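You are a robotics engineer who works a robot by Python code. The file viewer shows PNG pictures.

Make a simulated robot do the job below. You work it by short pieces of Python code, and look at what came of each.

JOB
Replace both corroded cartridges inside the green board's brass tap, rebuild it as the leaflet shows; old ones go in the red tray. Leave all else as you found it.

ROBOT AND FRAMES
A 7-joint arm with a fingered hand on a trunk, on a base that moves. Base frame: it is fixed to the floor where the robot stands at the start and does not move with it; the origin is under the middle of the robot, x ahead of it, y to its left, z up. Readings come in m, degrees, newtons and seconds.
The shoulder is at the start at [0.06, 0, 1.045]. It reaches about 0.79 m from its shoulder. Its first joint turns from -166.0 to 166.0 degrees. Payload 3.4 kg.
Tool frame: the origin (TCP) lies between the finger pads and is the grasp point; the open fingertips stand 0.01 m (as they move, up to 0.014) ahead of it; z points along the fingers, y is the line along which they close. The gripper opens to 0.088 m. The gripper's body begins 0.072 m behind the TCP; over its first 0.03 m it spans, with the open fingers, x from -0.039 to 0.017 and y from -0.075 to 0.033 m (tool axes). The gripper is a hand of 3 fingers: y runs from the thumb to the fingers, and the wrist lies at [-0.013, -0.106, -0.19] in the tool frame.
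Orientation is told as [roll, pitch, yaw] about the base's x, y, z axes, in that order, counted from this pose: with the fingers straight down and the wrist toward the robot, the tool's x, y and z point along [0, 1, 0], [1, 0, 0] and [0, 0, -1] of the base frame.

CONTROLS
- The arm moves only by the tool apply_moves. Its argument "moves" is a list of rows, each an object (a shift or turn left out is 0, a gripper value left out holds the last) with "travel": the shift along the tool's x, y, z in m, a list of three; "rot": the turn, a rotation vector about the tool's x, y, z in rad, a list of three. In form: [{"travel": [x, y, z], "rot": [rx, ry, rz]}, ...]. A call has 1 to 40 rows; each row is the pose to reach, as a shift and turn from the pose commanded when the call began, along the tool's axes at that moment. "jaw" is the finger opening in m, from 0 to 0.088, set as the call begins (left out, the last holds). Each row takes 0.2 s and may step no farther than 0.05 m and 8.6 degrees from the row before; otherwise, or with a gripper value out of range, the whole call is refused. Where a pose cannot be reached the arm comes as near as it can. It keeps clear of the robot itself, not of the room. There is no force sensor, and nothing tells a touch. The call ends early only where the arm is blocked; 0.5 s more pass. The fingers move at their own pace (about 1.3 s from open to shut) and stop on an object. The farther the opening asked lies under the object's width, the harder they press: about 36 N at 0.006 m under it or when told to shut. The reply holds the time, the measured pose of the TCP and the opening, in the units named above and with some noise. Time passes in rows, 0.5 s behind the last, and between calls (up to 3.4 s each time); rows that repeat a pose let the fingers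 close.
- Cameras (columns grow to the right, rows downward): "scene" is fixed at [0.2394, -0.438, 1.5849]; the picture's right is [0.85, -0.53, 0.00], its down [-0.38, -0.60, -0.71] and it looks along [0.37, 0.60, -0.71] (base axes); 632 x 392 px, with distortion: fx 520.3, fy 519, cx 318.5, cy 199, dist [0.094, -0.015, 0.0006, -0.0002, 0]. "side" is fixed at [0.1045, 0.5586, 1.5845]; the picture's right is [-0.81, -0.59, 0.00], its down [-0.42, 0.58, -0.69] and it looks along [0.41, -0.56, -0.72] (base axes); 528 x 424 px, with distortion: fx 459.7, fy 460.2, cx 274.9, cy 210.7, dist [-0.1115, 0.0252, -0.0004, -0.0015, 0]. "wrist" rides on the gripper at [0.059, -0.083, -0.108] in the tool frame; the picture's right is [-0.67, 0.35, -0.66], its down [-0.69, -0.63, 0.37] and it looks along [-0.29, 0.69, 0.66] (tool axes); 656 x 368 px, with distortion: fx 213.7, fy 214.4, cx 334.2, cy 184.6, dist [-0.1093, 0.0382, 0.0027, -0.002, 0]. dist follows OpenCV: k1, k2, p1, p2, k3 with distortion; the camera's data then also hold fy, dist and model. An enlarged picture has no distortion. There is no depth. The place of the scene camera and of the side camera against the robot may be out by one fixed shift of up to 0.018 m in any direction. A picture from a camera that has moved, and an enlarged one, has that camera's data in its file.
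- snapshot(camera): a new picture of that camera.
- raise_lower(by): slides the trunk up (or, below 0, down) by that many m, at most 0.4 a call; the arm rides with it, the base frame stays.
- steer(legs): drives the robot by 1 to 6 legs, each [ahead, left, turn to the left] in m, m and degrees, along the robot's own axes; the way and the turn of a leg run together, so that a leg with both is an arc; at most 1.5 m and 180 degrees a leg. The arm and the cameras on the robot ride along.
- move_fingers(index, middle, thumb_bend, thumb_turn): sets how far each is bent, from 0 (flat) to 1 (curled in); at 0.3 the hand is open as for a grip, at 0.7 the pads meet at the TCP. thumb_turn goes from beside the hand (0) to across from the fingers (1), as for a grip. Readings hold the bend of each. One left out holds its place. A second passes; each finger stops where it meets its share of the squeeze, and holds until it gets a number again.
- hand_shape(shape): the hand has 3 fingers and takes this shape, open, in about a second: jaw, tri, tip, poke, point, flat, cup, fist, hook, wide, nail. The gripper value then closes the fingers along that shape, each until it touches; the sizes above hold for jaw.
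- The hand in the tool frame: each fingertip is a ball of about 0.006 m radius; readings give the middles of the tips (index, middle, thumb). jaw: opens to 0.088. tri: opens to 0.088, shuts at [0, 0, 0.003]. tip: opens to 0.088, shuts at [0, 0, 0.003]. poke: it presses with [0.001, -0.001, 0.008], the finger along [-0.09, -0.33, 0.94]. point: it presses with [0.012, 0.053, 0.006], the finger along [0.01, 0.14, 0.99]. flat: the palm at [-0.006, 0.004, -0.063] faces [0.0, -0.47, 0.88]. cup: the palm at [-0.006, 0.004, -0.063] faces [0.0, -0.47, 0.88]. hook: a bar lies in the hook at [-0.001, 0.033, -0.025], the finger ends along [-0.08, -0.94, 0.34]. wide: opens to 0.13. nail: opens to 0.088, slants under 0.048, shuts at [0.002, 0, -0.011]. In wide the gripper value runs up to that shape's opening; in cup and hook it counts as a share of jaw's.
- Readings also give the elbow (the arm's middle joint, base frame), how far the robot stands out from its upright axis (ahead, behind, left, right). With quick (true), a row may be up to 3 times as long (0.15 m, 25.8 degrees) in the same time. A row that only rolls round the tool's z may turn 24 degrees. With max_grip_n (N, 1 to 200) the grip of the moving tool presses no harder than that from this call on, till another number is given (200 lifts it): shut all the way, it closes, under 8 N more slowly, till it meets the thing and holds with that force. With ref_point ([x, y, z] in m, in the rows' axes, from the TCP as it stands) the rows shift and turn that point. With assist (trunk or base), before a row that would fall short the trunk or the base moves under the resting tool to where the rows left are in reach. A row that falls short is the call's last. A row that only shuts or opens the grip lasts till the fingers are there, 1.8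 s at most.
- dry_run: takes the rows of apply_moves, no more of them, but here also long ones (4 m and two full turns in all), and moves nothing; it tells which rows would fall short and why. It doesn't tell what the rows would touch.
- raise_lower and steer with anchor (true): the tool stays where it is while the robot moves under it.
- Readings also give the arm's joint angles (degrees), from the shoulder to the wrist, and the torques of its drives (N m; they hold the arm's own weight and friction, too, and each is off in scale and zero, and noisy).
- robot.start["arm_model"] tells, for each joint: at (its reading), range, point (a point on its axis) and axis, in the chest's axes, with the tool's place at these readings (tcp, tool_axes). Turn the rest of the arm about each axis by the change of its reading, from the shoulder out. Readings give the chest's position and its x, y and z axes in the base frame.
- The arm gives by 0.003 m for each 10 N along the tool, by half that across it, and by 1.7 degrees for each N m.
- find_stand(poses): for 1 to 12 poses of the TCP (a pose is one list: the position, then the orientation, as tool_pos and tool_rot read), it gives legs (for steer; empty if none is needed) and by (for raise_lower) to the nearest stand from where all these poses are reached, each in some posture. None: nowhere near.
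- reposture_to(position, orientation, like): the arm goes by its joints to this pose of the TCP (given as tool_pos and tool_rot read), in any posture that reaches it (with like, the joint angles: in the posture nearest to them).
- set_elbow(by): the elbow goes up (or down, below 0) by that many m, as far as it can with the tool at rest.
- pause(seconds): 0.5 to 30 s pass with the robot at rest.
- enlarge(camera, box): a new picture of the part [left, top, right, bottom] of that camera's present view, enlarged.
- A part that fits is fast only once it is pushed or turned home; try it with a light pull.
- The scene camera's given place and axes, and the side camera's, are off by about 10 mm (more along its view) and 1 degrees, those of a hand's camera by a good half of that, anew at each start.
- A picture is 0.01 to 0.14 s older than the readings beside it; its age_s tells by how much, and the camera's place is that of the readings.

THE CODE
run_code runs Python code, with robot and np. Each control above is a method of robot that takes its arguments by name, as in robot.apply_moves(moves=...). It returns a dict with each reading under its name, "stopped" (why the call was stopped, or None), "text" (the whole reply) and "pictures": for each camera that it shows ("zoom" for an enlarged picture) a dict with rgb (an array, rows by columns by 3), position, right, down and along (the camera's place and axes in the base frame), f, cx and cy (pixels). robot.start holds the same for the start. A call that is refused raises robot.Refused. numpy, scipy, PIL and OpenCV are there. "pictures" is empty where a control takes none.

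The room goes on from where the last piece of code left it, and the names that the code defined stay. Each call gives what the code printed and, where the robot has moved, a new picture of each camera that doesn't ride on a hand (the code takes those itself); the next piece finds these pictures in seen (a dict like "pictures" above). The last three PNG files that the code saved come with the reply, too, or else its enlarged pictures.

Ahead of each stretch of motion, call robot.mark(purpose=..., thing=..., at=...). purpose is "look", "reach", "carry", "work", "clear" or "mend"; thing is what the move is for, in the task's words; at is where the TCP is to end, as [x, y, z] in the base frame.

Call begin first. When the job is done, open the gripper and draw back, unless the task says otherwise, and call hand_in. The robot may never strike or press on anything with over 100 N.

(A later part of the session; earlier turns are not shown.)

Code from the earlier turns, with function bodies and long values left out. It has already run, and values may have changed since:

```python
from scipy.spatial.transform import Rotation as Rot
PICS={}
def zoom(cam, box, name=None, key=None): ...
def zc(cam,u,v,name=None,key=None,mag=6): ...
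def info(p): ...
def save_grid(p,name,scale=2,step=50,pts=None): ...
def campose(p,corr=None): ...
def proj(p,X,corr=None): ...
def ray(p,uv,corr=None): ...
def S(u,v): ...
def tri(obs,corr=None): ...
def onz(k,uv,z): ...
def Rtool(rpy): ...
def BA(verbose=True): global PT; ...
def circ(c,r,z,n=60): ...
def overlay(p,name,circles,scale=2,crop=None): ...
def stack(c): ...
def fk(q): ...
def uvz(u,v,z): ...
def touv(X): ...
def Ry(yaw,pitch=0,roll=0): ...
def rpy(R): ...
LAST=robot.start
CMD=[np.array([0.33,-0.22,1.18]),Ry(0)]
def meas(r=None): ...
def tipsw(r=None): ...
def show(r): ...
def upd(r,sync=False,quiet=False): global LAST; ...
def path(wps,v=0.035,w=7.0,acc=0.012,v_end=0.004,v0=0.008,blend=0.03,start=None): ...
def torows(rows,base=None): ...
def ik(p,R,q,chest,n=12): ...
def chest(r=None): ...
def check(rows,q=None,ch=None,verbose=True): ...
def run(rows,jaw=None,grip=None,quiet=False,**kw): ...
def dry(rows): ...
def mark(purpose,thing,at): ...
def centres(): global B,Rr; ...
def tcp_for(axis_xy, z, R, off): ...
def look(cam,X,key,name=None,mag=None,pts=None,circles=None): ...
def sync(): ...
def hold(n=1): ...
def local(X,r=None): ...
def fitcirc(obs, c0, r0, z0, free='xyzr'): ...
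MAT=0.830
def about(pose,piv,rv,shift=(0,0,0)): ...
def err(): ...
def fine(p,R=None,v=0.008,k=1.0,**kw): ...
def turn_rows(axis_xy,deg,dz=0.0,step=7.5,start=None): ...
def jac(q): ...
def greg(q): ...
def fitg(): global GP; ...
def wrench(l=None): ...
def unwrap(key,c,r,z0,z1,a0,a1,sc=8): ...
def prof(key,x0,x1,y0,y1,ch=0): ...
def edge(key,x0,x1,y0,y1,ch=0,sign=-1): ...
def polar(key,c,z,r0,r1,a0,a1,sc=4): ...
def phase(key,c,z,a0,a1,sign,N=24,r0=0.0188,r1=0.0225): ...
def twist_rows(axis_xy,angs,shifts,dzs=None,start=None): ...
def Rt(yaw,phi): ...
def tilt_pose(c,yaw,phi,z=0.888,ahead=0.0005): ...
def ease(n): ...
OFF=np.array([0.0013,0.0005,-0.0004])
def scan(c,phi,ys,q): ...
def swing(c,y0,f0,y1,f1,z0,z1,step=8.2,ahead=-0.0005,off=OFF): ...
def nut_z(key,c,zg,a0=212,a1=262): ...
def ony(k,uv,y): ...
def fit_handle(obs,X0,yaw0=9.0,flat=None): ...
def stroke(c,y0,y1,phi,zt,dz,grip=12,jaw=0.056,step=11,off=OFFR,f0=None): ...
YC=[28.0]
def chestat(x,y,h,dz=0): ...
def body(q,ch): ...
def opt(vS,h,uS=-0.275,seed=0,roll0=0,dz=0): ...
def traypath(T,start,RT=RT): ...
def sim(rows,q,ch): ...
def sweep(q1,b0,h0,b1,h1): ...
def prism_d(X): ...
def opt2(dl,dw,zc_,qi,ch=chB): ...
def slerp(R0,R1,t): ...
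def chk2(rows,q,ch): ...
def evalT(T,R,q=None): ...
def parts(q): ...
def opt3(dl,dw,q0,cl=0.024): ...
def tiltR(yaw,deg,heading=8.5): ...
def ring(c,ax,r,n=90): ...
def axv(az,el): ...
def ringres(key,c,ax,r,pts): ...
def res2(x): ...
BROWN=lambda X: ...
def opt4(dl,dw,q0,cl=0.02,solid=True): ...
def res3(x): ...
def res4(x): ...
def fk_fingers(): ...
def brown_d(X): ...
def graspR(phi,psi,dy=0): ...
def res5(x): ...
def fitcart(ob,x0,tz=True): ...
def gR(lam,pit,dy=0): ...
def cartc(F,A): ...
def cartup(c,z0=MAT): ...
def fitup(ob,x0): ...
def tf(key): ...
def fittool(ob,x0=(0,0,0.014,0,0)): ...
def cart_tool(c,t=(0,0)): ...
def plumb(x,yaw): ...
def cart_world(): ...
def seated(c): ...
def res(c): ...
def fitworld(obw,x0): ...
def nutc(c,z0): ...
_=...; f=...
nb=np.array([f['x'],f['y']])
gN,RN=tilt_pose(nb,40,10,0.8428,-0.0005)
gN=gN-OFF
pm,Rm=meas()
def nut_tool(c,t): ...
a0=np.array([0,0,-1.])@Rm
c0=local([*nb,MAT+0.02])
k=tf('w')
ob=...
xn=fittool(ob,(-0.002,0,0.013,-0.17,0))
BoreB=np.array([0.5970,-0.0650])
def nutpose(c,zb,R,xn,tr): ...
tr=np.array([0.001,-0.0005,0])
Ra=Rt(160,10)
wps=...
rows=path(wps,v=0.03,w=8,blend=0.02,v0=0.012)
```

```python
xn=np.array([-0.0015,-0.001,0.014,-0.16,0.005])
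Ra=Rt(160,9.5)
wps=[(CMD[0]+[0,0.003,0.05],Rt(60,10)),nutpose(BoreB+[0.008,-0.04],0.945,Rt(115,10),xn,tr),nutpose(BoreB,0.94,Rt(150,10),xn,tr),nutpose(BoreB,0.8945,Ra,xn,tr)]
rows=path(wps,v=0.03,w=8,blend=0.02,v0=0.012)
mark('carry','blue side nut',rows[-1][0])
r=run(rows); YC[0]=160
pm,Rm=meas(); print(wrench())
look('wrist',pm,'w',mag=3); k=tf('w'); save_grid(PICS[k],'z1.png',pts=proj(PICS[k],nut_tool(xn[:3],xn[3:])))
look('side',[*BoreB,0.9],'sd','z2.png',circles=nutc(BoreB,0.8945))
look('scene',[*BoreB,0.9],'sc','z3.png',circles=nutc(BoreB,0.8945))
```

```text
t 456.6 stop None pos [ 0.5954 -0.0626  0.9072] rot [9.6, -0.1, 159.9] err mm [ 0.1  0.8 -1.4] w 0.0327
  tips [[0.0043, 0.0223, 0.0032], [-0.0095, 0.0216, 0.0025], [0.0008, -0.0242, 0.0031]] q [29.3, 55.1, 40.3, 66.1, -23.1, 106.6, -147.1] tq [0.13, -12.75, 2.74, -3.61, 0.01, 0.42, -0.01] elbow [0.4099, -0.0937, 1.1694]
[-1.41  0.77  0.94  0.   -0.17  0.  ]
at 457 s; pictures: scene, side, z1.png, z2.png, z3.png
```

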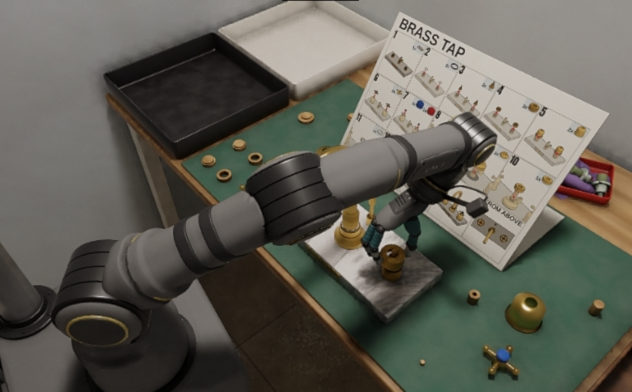

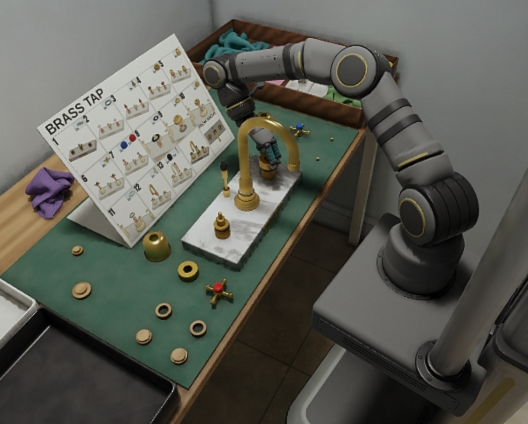

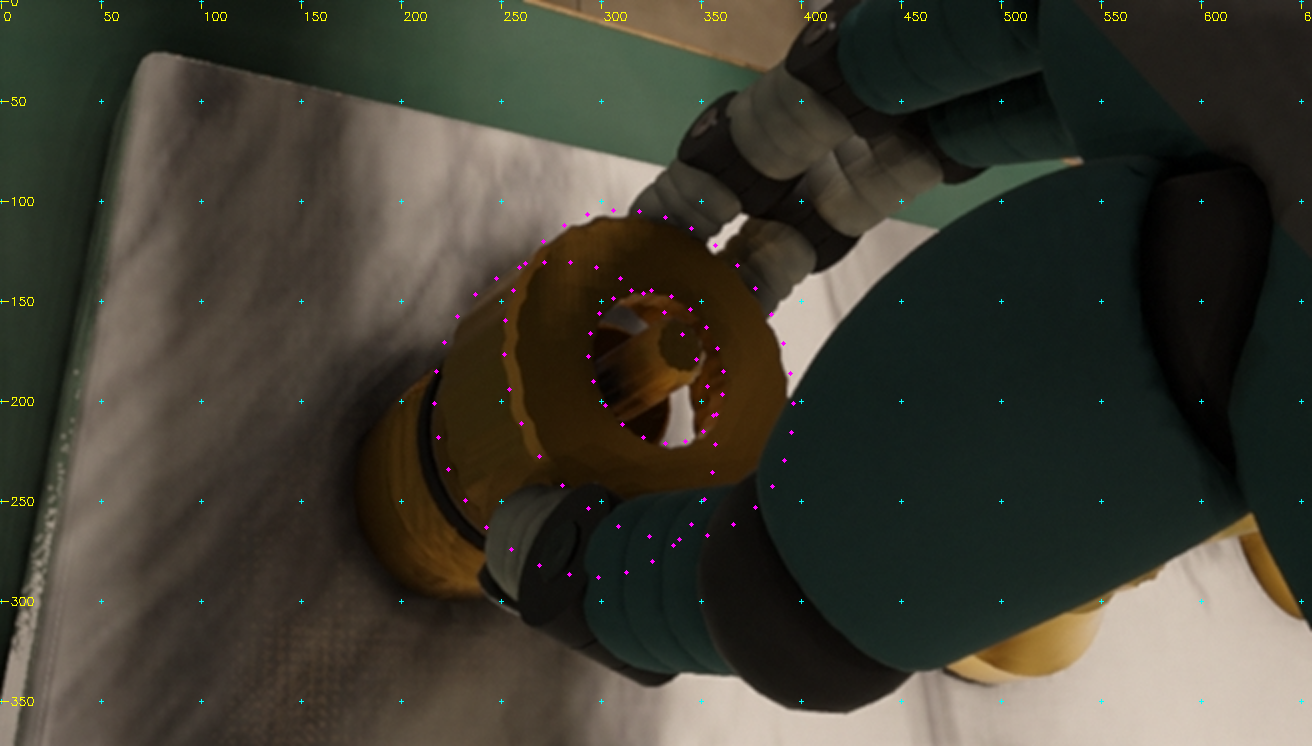

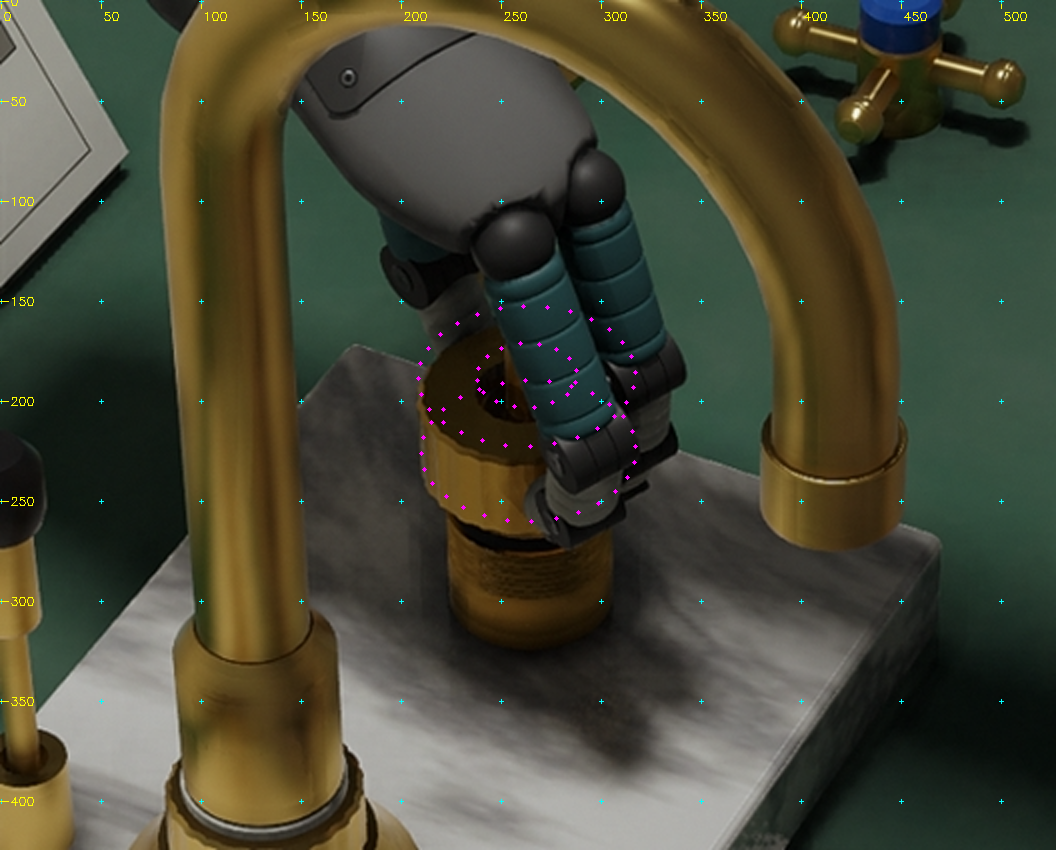

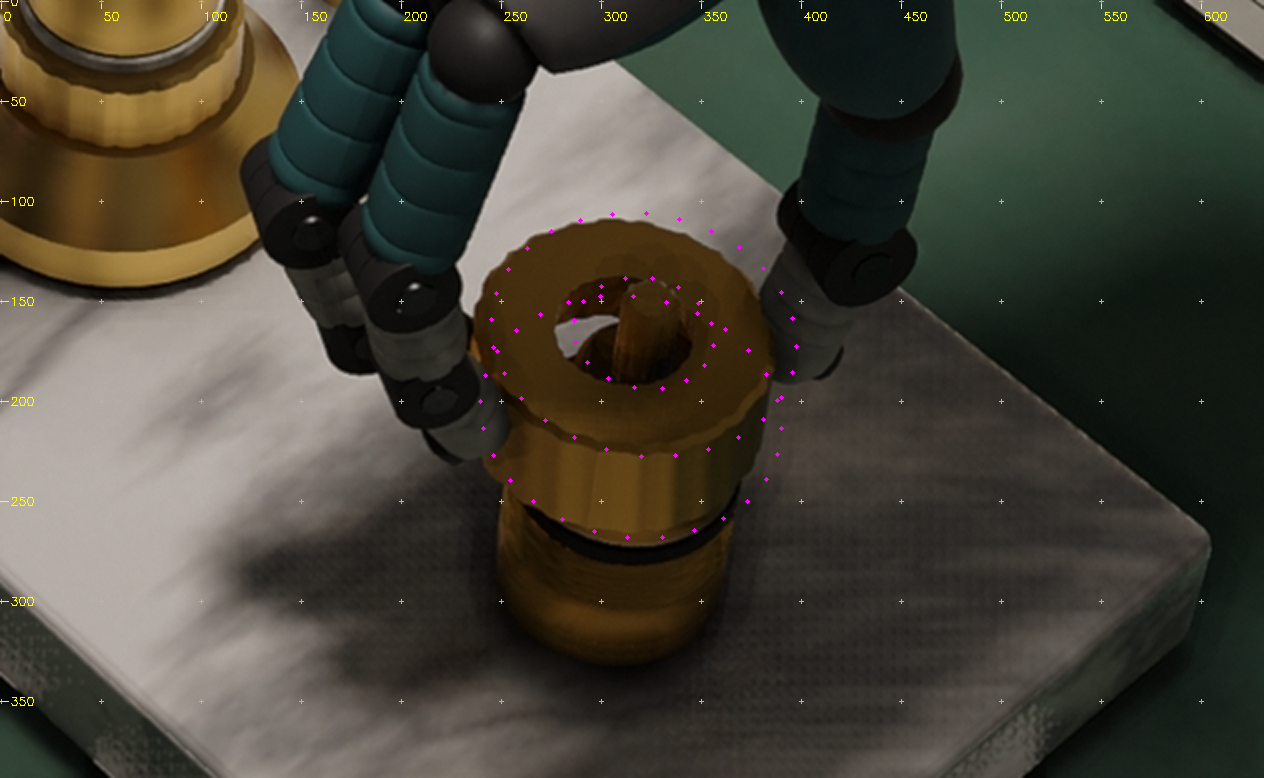

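```python
obw=[('sc',-0.0185,0.0094,[(555,325),(575,290),(625,276),(675,300),(692,345),(675,375),(635,385),(585,370)]),
     ('sc',-0.0185,0.0200,[(474,325),(500,260),(550,230),(615,219),(690,238),(750,295),(771,360),(745,415),(690,448),(640,453),(570,435)]),
     ('sc',0,0.0203,[(520,505),(570,532),(630,541),(690,525),(735,485)]),
     ('sd',-0.0185,0.0200,[(421,395),(435,360),(440,440),(480,458),(530,464)]),
     ('sd',-0.0185,0.0094,[(476,392),(490,412),(525,421),(495,368)]),
     ('sd',0,0.0203,[(425,485),(460,520),(520,537)])]
xw,aw=fitworld(obw,[0.596,-0.064,0.893,0,0]); print('hole',xw[:3]-0.0165*aw)
# the stem top in the scene and wrist pictures
print(onz('sc',S(648,298),0.9203), proj(PICS['sc'],np.array([*BoreB,0.9203]))*2+1)
def ringw(c,a): return np.vstack([ring(c,a,0.0203,32),ring(c-0.0185*a,a,0.020,32),ring(c-0.0185*a,a,0.0094,20)])
save_grid(PICS['sc'],'z3.png',pts=proj(PICS['sc'],np.vstack([ringw(xw[:3],aw),circ(BoreB,0.0035,0.9203,10),circ(BoreB,0.0165,0.856,30)])))
print(local(xw[:3]))
```

```text
world ref [ 0.5947 -0.0626  0.8927] down axis deg [-2.9 -0.1] rms 2.3
hole [ 0.5956 -0.0626  0.9092]
[ 0.5971 -0.0647  0.9203] [648.9627 299.9049]
[-0.0022  0.0006  0.0143]
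at 457 s; pictures: z3.png
```

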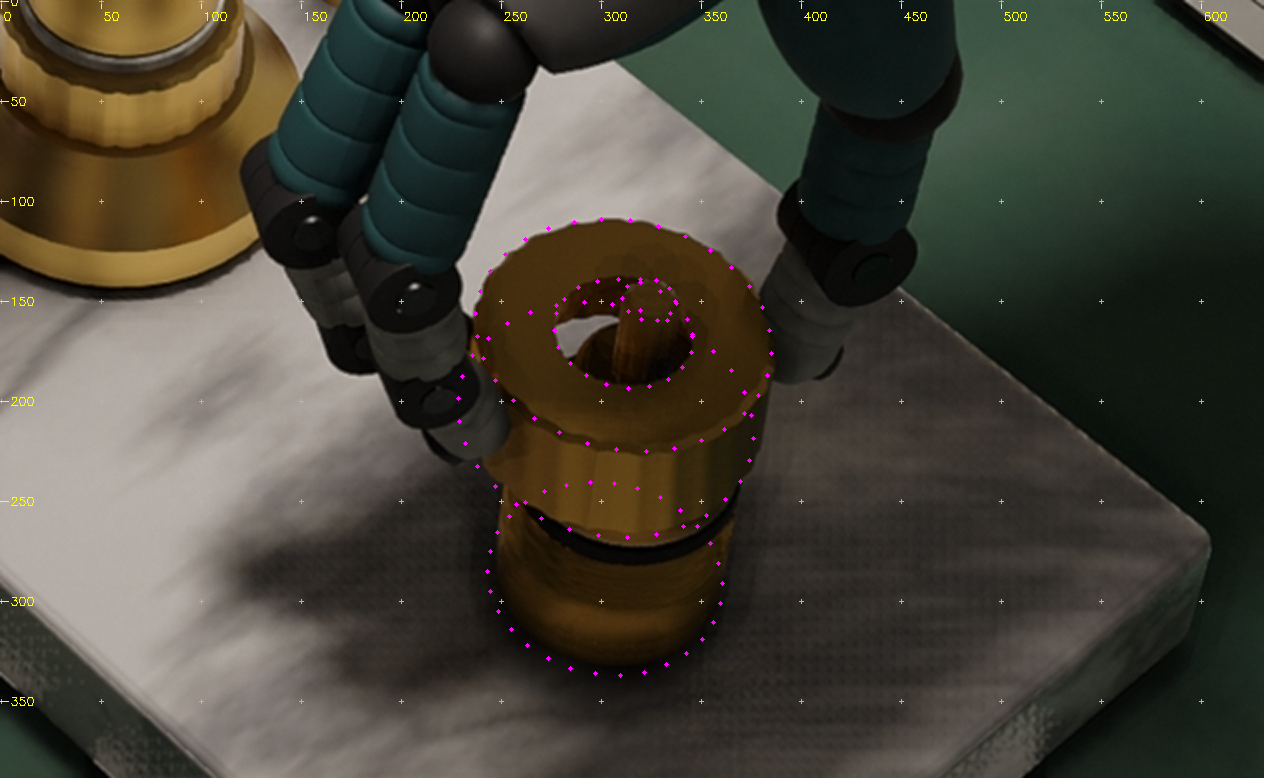

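```python
def correct(mid,goal,axw,frac=1.0):
    """move the held part's point mid (true world) to goal and turn its down axis axw to plumb"""
    ax=np.cross(axw,[0,0,-1.]); s=np.linalg.norm(ax); dR=Rot.from_rotvec(ax/max(s,1e-9)*np.arcsin(s)*frac).as_matrix()
    d=np.array(mid)-(meas()[0])
    return CMD[0]+(np.array(goal)-mid)+d-dR@d, dR@CMD[1]
BoreB=np.array([0.5971,-0.0649])
mid=xw[:3]-0.009*aw
pn,Rn=correct(mid,np.r_[BoreB,0.8912+0.009],aw,0.7)
r=run(path([(pn,Rn)],v=0.003,w=1.5,v0=0.002,v_end=0.001))
look('side',[*BoreB,0.9],'sd','z2.png',circles=nutc(BoreB,0.8912))
look('scene',[*BoreB,0.9],'sc','z3.png',circles=nutc(BoreB,0.8912))
```

```text
t 457.6 stop None pos [ 0.5973 -0.066   0.9071] rot [8.6, 1.8, 160.0] err mm [ 0.2 -0.3  0. ] w 0.0326
  tips [[0.0043, 0.0223, 0.0032], [-0.0095, 0.0216, 0.0025], [0.0008, -0.0242, 0.0031]] q [30.4, 54.1, 40.7, 67.7, -23.2, 104.3, -147.8] tq [0.55, -13.16, 2.75, -3.84, 0.11, 0.52, 0.01] elbow [0.403, -0.0941, 1.1779]
at 458 s; pictures: scene, side, z2.png, z3.png
```

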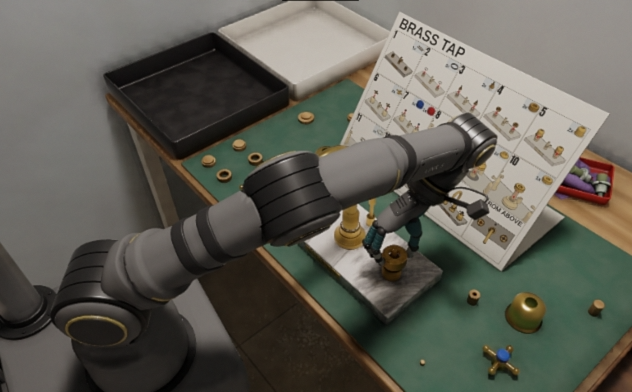

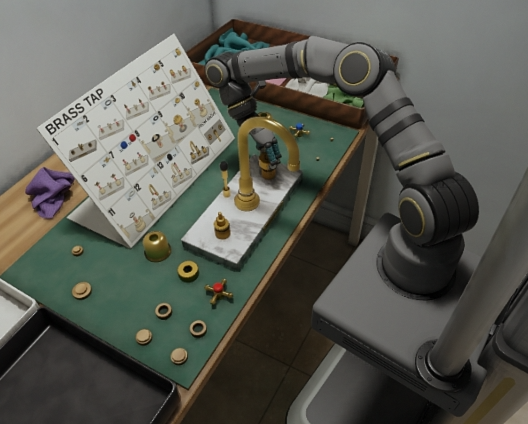

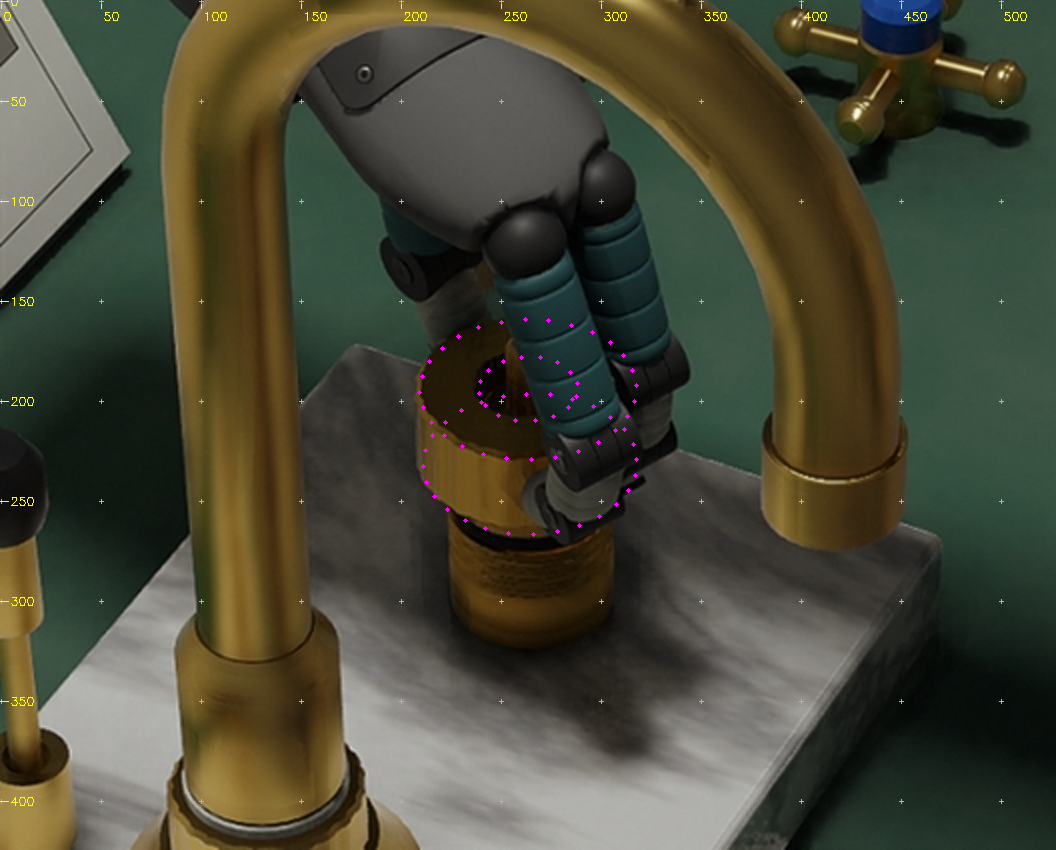

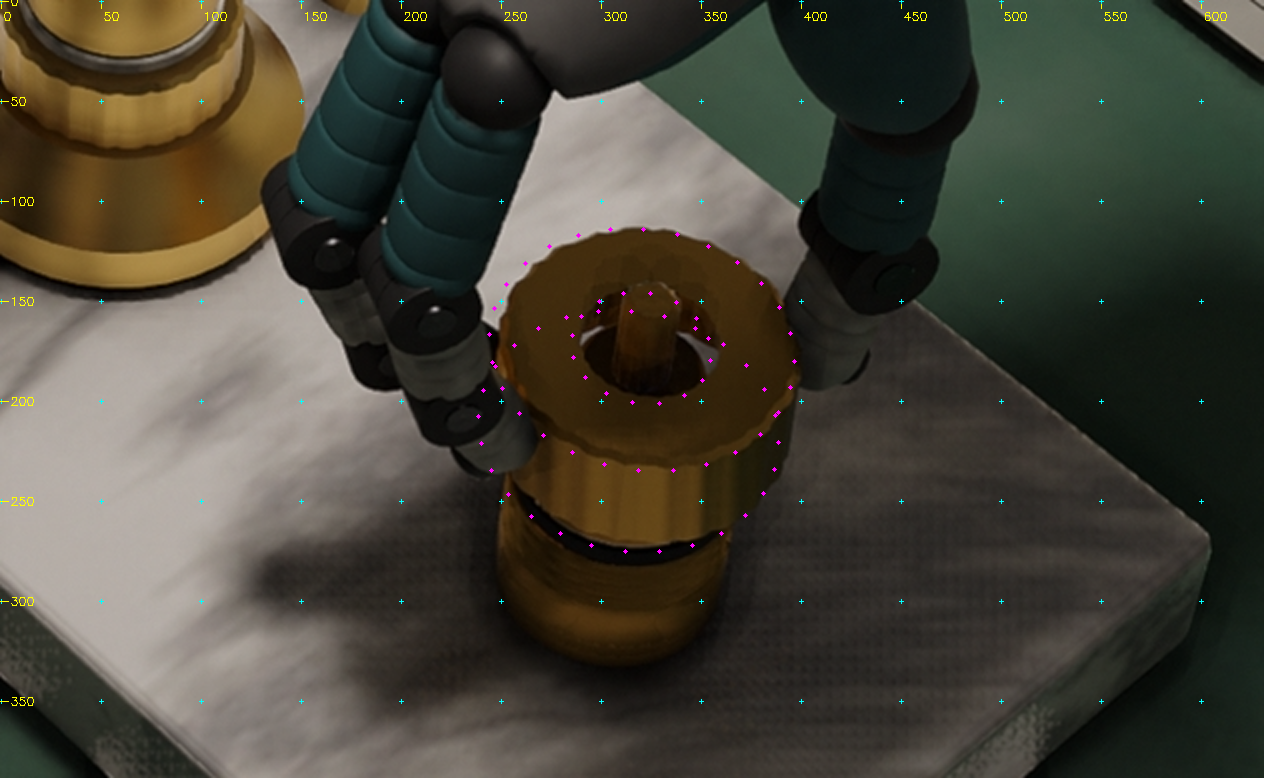

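```python
p1=CMD[0]+[-0.0009,0.0002,-0.001]; p2=p1+[0,0,-0.0115]
mark('carry','blue side nut',p2)
r=run([(p1,CMD[1])]+path([(p2,CMD[1])],v=0.003,v0=0.002,v_end=0.0015,start=(p1,CMD[1]))); print(wrench())
look('side',[*BoreB,0.89],'sd','z2.png',circles=nutc(BoreB,0.8812))
look('scene',[*BoreB,0.89],'sc','z3.png',circles=nutc(BoreB,0.8812))
print(nut_z('sc',BoreB,0.8812))
```

```text
t 458.8 stop None pos [ 0.5963 -0.0656  0.8953] rot [8.6, 1.7, 160.0] err mm [ 0.1 -0.1  0.7] w 0.0328
  tips [[0.0043, 0.0223, 0.0032], [-0.0095, 0.0216, 0.0025], [0.0008, -0.0242, 0.0031]] q [30.4, 54.9, 40.3, 68.4, -23.6, 102.9, -147.6] tq [-0.57, -12.09, 2.94, -4.28, 0.16, 0.16, 0.01] elbow [0.4052, -0.0939, 1.1711]
[ 3.84  1.39  0.49  0.02  0.64 -0.1 ]
(np.float64(0.88142), 'r 20.36 amp 0.177 phase 14.30 res 0.099')
at 459 s; pictures: scene, side, z2.png, z3.png
```

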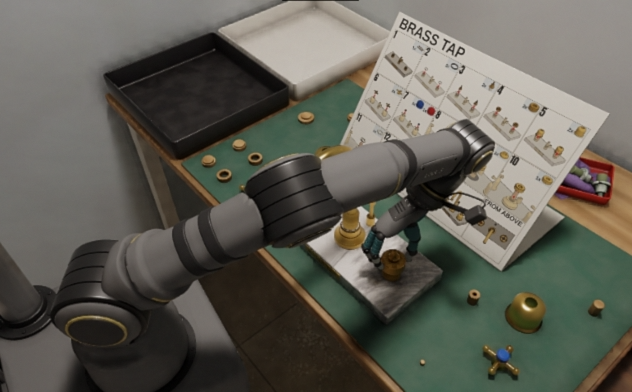

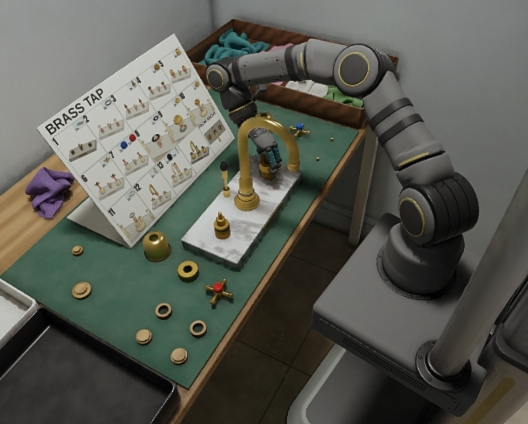

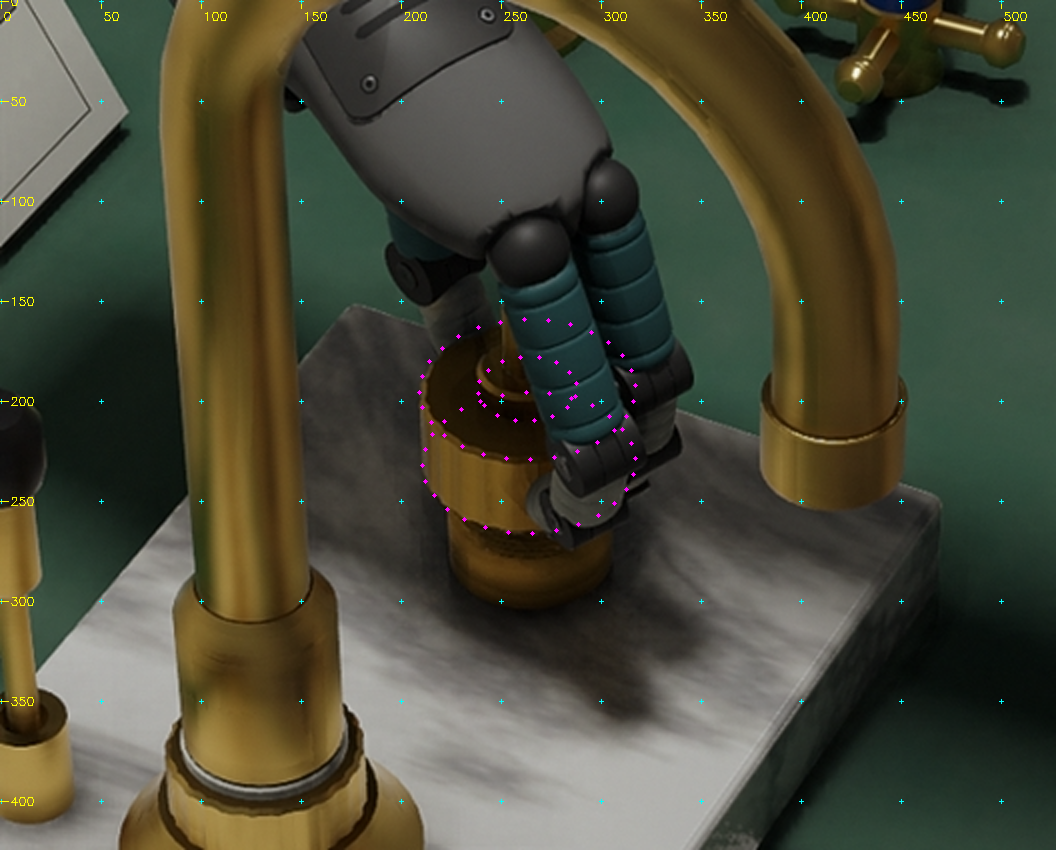

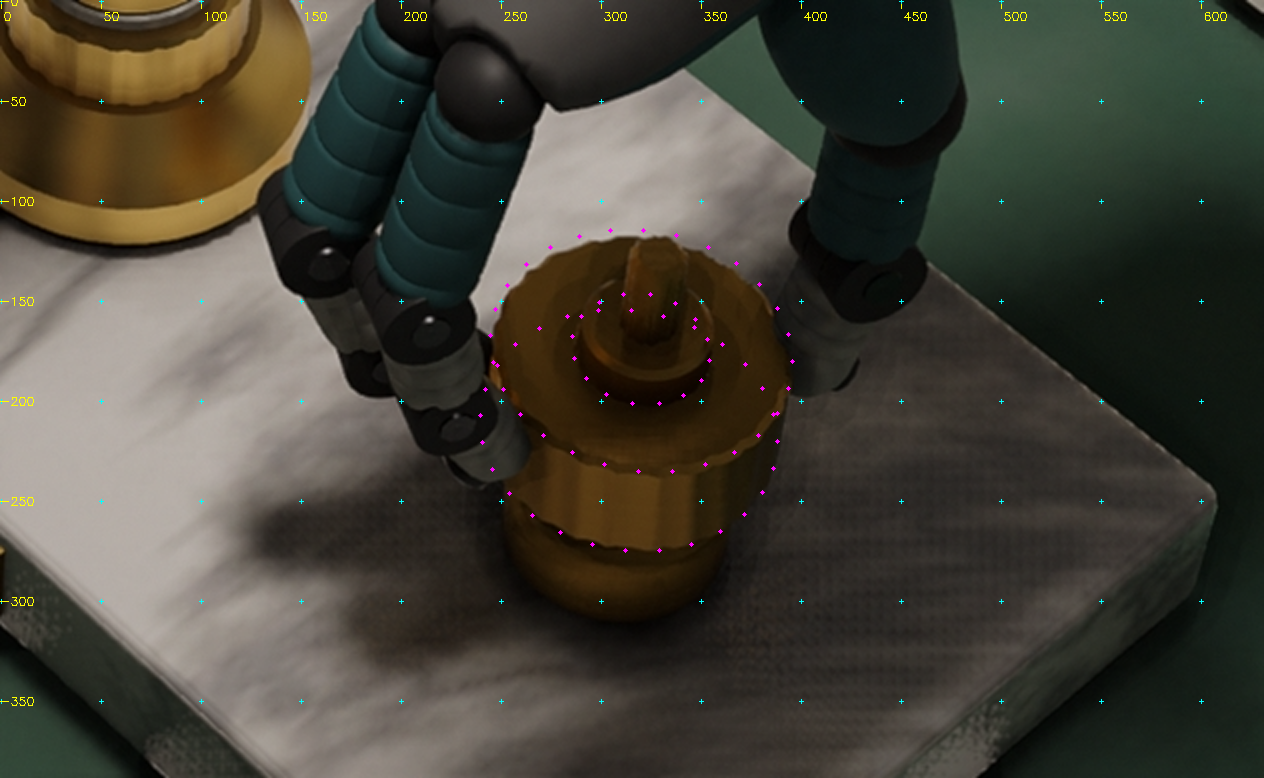

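```python
pm,Rm=meas(); print(pm+Rm@xn[:3])
n=int(np.ceil(152/11))+1; e=ease(n)
piv=BoreB-np.array([0.0007,0.0002])
rows=twist_rows(piv,list(e*-152),[0]*n,dzs=list(-0.0007*np.minimum(1,e*6)-0.0008*e)); check(rows)
mark('work','blue side nut',rows[-1][0])
r=run(rows,quick=True); YC[0]=8; print(wrench())
look('side',[*BoreB,0.89],'sd','z2.png',circles=nutc(BoreB,0.8812))
look('scene',[*BoreB,0.89],'sc','z3.png',circles=nutc(BoreB,0.8812))
print(nut_z('sc',BoreB,0.8812))
```

```text
[ 0.5974 -0.0667  0.8813]
rows 15 clear {'spout': (0.016, 14, 9), 'leaf': (0.107, 0, 8), 'knob': (0.043, 6, 3)} ikerr 0.0 q [ 58.  17.  38. 125.  44.  19. -66.] elbow [ 0.2721 -0.0739  1.2877]
t 462.3 stop None pos [ 0.5962 -0.0646  0.8942] rot [8.8, 1.8, 8.0] err mm [ 0.1 -0.1  1.1] w 0.0334
  tips [[0.006, 0.0224, 0.0026], [-0.0098, 0.0231, 0.0025], [0.0003, -0.0244, 0.0013]] q [58.6, 17.1, 39.3, 124.4, 42.3, 19.5, -65.3] tq [0.31, -7.02, 0.18, -3.62, 0.09, -0.26, 0.04] elbow [0.2741, -0.0764, 1.2898]
[-1.71 -0.69  0.33 -0.14  0.11 -0.18]
(np.float64(0.8809), 'r 20.36 amp 0.180 phase 0.46 res 0.078')
at 462 s; pictures: scene, side, z2.png, z3.png
```

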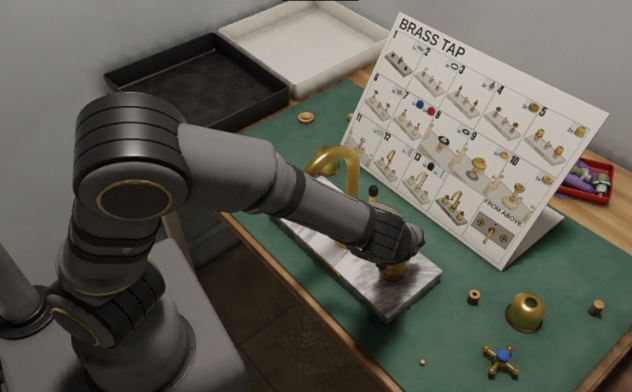

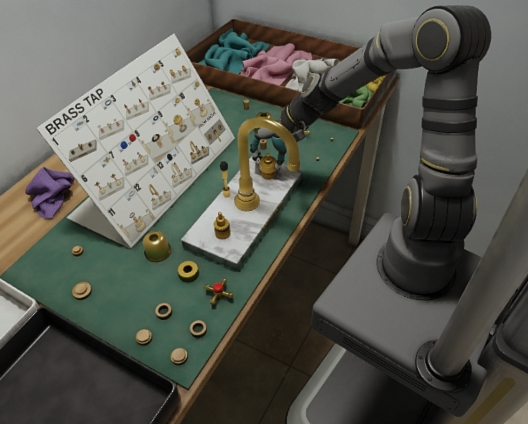

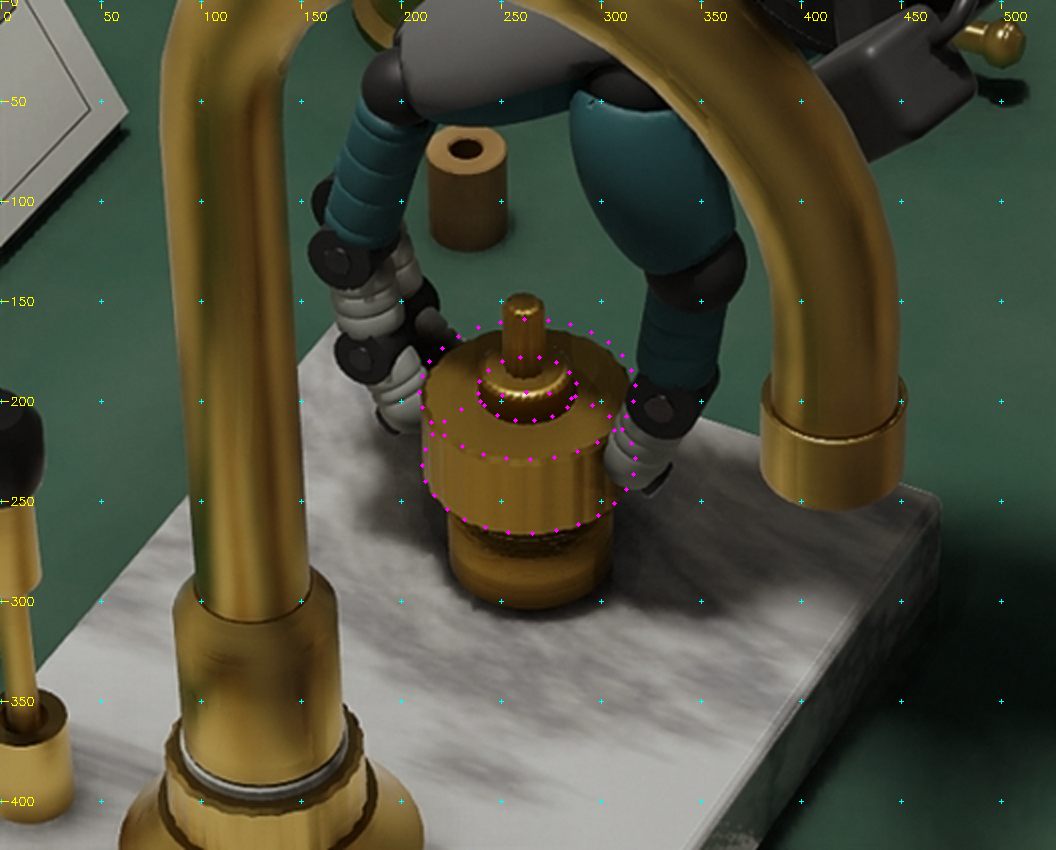

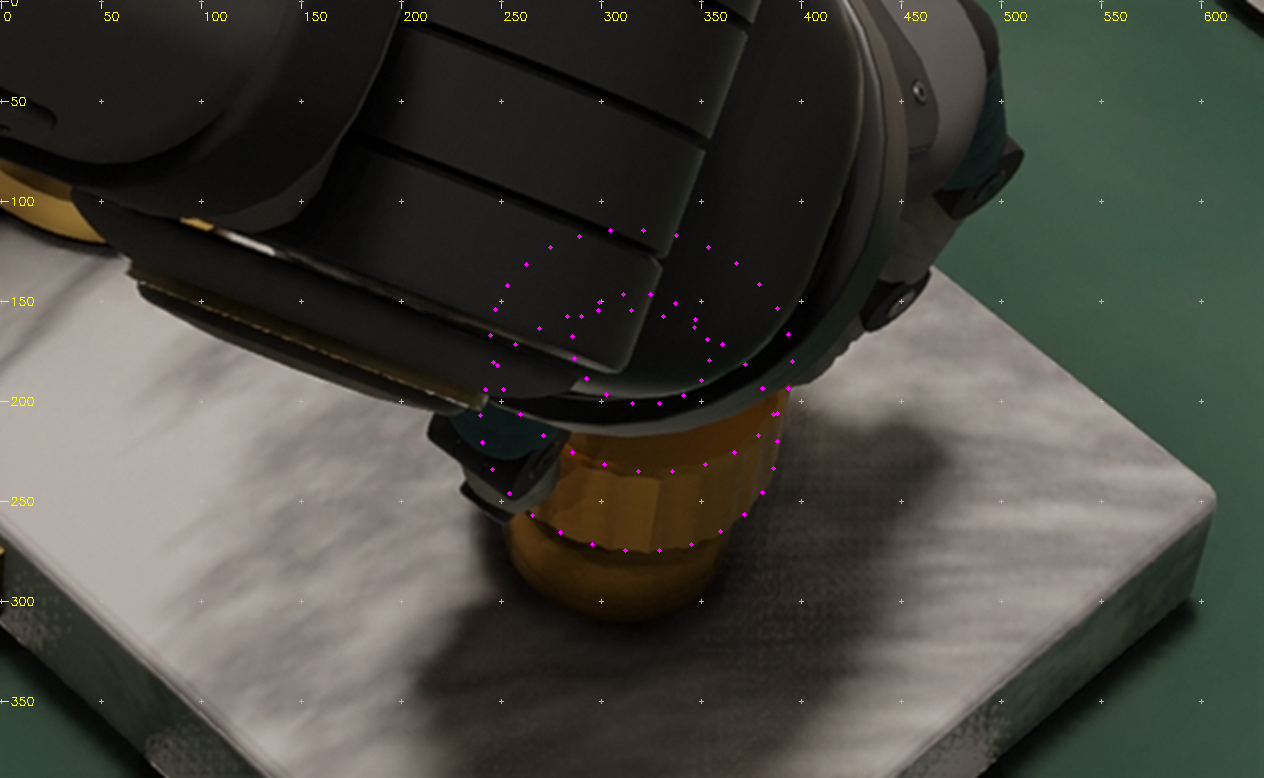

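```python
zb=0.8809
rows=swing(BoreB,8,10,170,10,0.894,0.894,step=8,off=OFF); check(rows); dry(rows)
def screwB(n,y0=168,y1=8):
    global zb
    for i in range(n):
        mark('work','blue side nut',[*BoreB,zb+0.012])
        dz=-0.0015*(y0-y1)/360
        stroke(BoreB,y0,y1,10,zb+0.0128,dz-0.0002,off=OFF)
        look('scene',[*BoreB,0.89],'sc'); z=nut_z('sc',BoreB,zb+dz); print('NUT',z,'expected',round(zb+dz,5)); zb=zb+dz
screwB(2)
look('side',[*BoreB,0.89],'sd','z2.png',circles=nutc(BoreB,zb))
look('scene',[*BoreB,0.89],'sc','z3.png',circles=nutc(BoreB,zb))
```

```text
rows 22 clear {'spout': (0.024, 0, 9), 'leaf': (0.097, 20, 8), 'knob': (0.045, 10, 3)} ikerr 0.0 q [  29.   56.   42.   69.  -30.  106. -153.] elbow [ 0.4132 -0.0908  1.1693]
dry: every row is in reach
fingertips at the last pose, as now bent (base frame): [[0.573, -0.068, 0.893], [0.575, -0.053, 0.89], [0.62, -0.07, 0.893]]
Traceback (most recent call last):
  File "code183", line 10, in <module>
    screwB(2)
    ~~~~~~^^^
  File "code183", line 8, in screwB
    stroke(BoreB,y0,y1,10,zb+0.0128,dz-0.0002,off=OFF)
    ~~~~~~^^^^^^^^^^^^^^^^^^^^^^^^^^^^^^^^^^^^^^^^^^^^
  File "code77", line 8, in stroke
    run(hold(),jaw=0.0,grip=grip,quiet=True); print('err',np.round(e0,4),'grip',LAST['grip_width'],wrench(),np.round((tipsw()-c*[1,1,0]).ravel(),4))
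                                                                                                                              ~^~~~~~~~
ValueError: operands could not be broadcast together with shapes (2,) (3,)
at 468 s; pictures: scene, side
```

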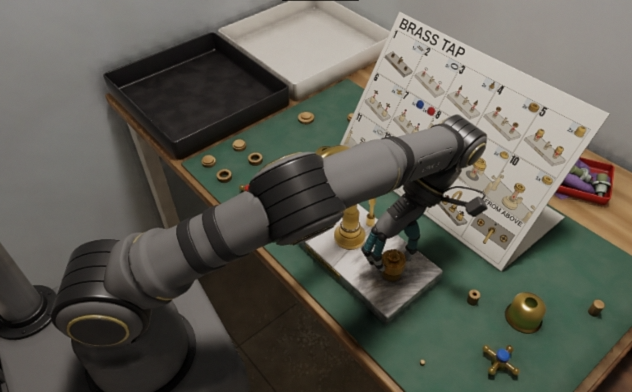

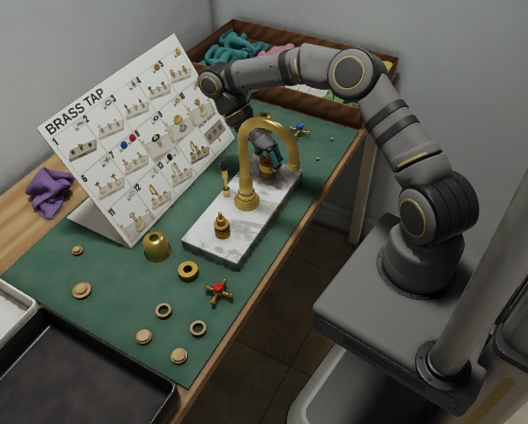

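```python
B3=np.r_[BoreB,0]
print(LAST['grip_width'],np.round(tipsw()-B3,4),wrench())
dz=-0.0015*160/360; n=int(np.ceil(160/11))+1; e=ease(n)
run(twist_rows(B3,list(e*-160),[0]*n,dzs=list(e*(dz-0.0002))),quick=True); YC[0]=8; zb+=dz
look('scene',[*BoreB,0.89],'sc'); print(nut_z('sc',BoreB,zb),zb)
def screwB(n,y0=168,y1=8):
    global zb
    for i in range(n):
        mark('work','blue side nut',[*BoreB,zb+0.012])
        dz=-0.0015*(y0-y1)/360
        stroke(B3,y0,y1,10,zb+0.0128,dz-0.0002,off=OFF)
        look('scene',[*BoreB,0.89],'sc'); z=nut_z('sc',BoreB,zb+dz); print('NUT',z,'expected',round(zb+dz,5)); zb=zb+dz
screwB(1)
look('side',[*BoreB,0.89],'sd','z2.png',circles=nutc(BoreB,zb))
look('scene',[*BoreB,0.89],'sc','z3.png',circles=nutc(BoreB,zb))
```

```text
0.034 [[-0.0241 -0.0022  0.892 ]
 [-0.0215  0.0123  0.889 ]
 [ 0.0234 -0.0074  0.8914]] [ 1.62  0.82  0.59  0.05  0.55 -0.17]
t 472.3 stop None pos [ 0.5966 -0.0625  0.8935] rot [10.1, 0.0, 7.6] err mm [0.5 0.1 0.3] w 0.0326
  tips [[0.0051, 0.0215, 0.0041], [-0.0104, 0.0227, 0.0031], [-0.0022, -0.0243, 0.0015]] q [63.7, 18.1, 43.8, 125.6, 47.2, 18.6, -70.8] tq [0.51, -6.46, 0.1, -2.79, -0.12, -0.08, 0.03] elbow [0.2657, -0.0825, 1.2866]
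(np.float64(0.88014), 'r 20.36 amp 0.208 phase 9.71 res 0.070') 0.8802333333333333
err [ 0.0003 -0.0011  0.0011] grip 0.035 [ 0.86  1.02  0.59  0.04  0.46 -0.15] [-0.0241 -0.0029  0.8922 -0.0216  0.0109  0.89    0.0236 -0.0078  0.8926]
t 482.2 stop None pos [ 0.5967 -0.0606  0.8933] rot [10.0, 0.1, 7.9] err mm [-0.2  0.7  0.7] w 0.0331
  tips [[0.0051, 0.0206, 0.0024], [-0.0086, 0.0226, 0.0026], [-0.0014, -0.0251, 0.002]] q [64.0, 18.7, 44.6, 125.5, 45.9, 18.0, -69.7] tq [-0.22, -6.64, 1.84, -3.75, 0.3, 0.09, 0.15] elbow [0.2679, -0.0861, 1.2843]
[-0.86  1.65  1.93 -0.2   0.22 -0.21] [ 0.0193  0.0125  0.8918  0.0231 -0.0005  0.8892 -0.0251 -0.0002  0.8911]
NUT (np.float64(0.87947), 'r 20.36 amp 0.164 phase 6.25 res 0.101') expected 0.87957
at 482 s; pictures: scene, side, z2.png, z3.png
```

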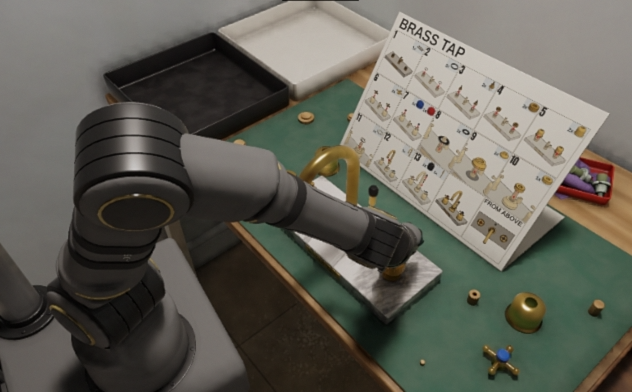

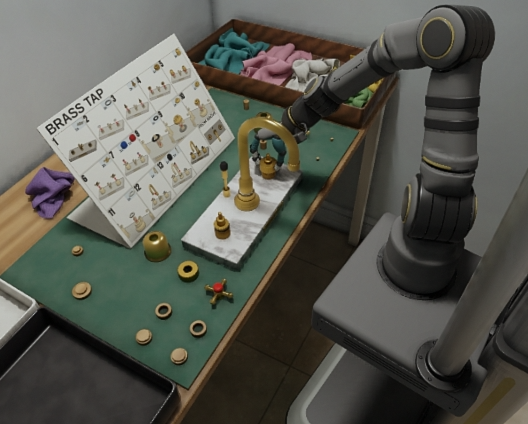

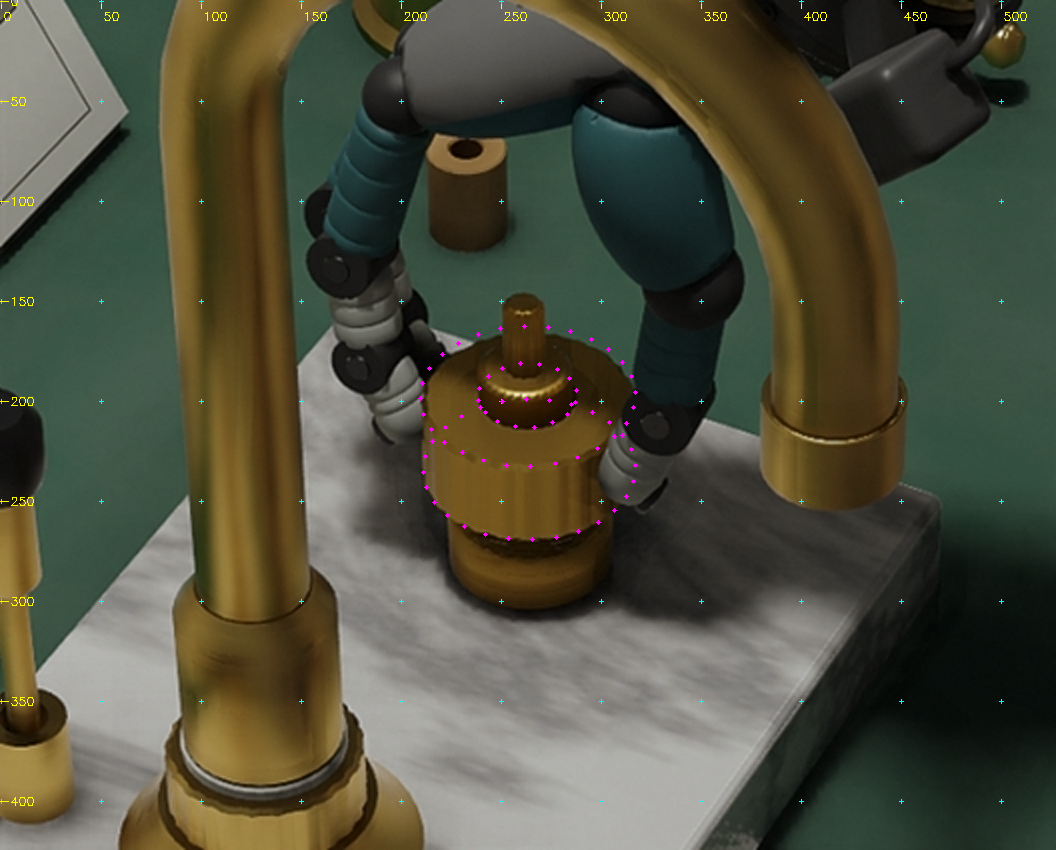

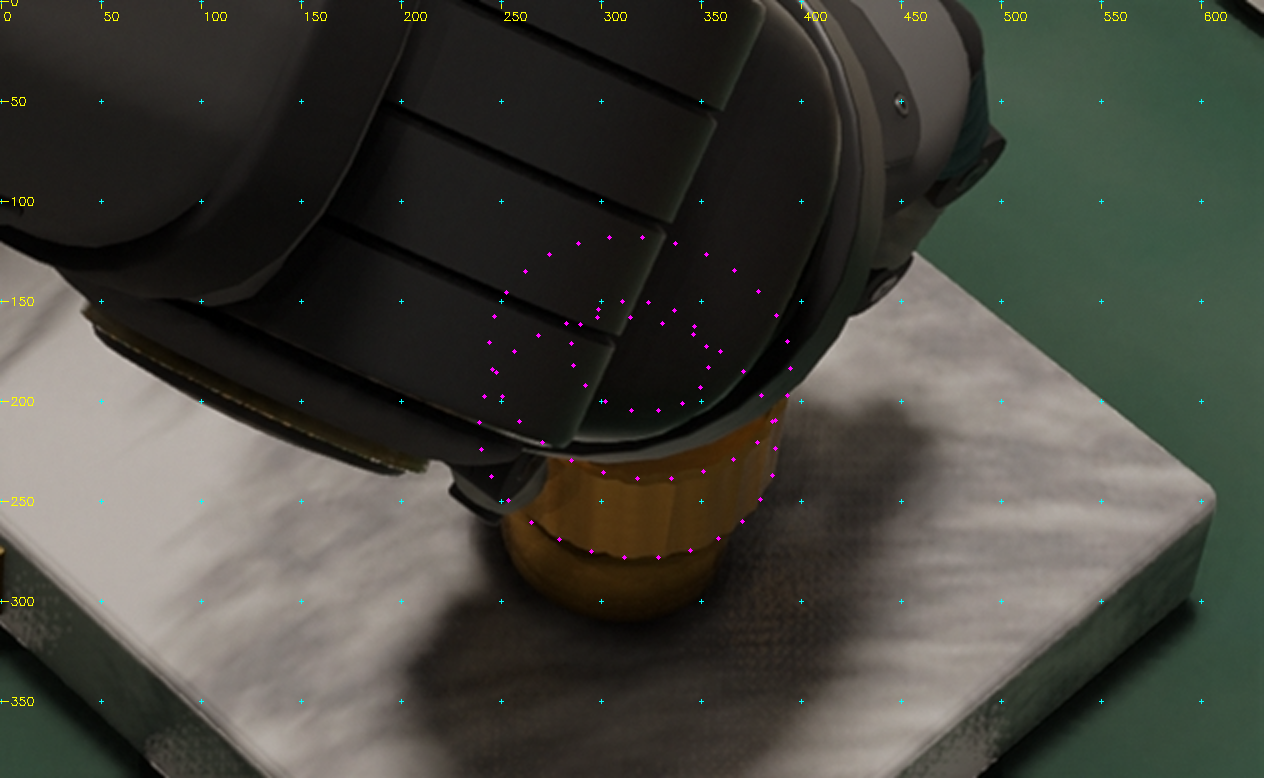

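```python
def stroke2(c,y0,y1,phi,zt,dz,grip=12,jaw=0.056,step=12,off=OFF,f0=None,ahead=-0.0005):
    run(hold()+swing(c,YC[0],phi if f0 is None else f0,y0,phi,CMD[0][2]+off[2],zt,step=13,off=off,ahead=ahead),jaw=jaw,quick=True,quiet=True)
    e0=err()
    run(hold()+swing(c,y0,phi,y1,phi,zt,zt+dz,step=step,off=off,ahead=ahead),jaw=0.0,grip=grip,quick=True,quiet=True); YC[0]=y1
    print('t',LAST['time_s'],'e0',np.round(e0,4),'e1',np.round(err(),4),'w',LAST['grip_width'],wrench(),np.round((tipsw()-np.r_[c[:2],0]).ravel(),4),np.round(LAST['joint angles']))
def screwB(n,y0=168,y1=8):
    global zb
    for i in range(n):
        mark('work','blue side nut',[*BoreB,zb+0.012])
        dz=-0.0015*(y0-y1)/360
        stroke2(B3,y0,y1,10,zb+0.0124,dz-0.0002,off=OFF)
        look('scene',[*BoreB,0.89],'sc'); z=nut_z('sc',BoreB,zb+dz); print('NUT',z,'expected',round(zb+dz,5)); zb=zb+dz
        if abs(z[0]-zb)>0.0004 or LAST['stopped']: print('off course'); break
zb=0.8795
screwB(4)
look('side',[*BoreB,0.89],'sd','z2.png',circles=nutc(BoreB,zb))
look('scene',[*BoreB,0.89],'sc','z3.png',circles=nutc(BoreB,zb))
```

```text
t 491.2 e0 [ 0.002   0.0012 -0.0004] e1 [ 0.0003  0.001  -0.    ] w 0.0327 [-2.1  -4.12 -0.96  0.    0.4  -0.04] [ 0.0199  0.0099  0.8902  0.0238 -0.0041  0.8872 -0.0245 -0.0006  0.8892] [ 65.  19.  45. 126.  46.  18. -70.]
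NUT (np.float64(0.87896), 'r 20.36 amp 0.183 phase 3.31 res 0.094') expected 0.87883
t 500.4 e0 [ 0.0008  0.0007 -0.0005] e1 [0.0028 0.0005 0.0007] w 0.0322 [-6.13 -0.67  2.27 -0.14 -0.16 -0.18] [ 0.0218  0.0107  0.8887  0.0243 -0.0046  0.8867 -0.0224 -0.0022  0.8891] [ 66.  20.  46. 125.  44.  18. -69.]
NUT (np.float64(0.87822), 'r 20.36 amp 0.189 phase 10.84 res 0.090') expected 0.87817
t 509.9 e0 [ 0.0008  0.0004 -0.0002] e1 [0.0009 0.     0.0001] w 0.0321 [-5.4   0.7   3.24 -0.25  0.03 -0.29] [ 0.0208  0.0093  0.8869  0.0225 -0.0055  0.8859 -0.0241 -0.0019  0.8875] [ 67.  20.  47. 125.  44.  17. -70.]
NUT (np.float64(0.87766), 'r 20.36 amp 0.164 phase 5.51 res 0.095') expected 0.8775
t 519.1 e0 [ 0.0004 -0.0006  0.    ] e1 [ 0.0021  0.0018 -0.0002] w 0.0328 [-5.92 -2.82  2.86 -0.25  0.03 -0.31] [ 0.021   0.0107  0.8866  0.0234 -0.0035  0.8833 -0.0229 -0.0001  0.8873] [ 67.  21.  47. 125.  43.  17. -69.]
NUT (np.float64(0.87697), 'r 20.36 amp 0.152 phase 12.44 res 0.102') expected 0.87683
at 519 s; pictures: scene, side, z2.png, z3.png
```

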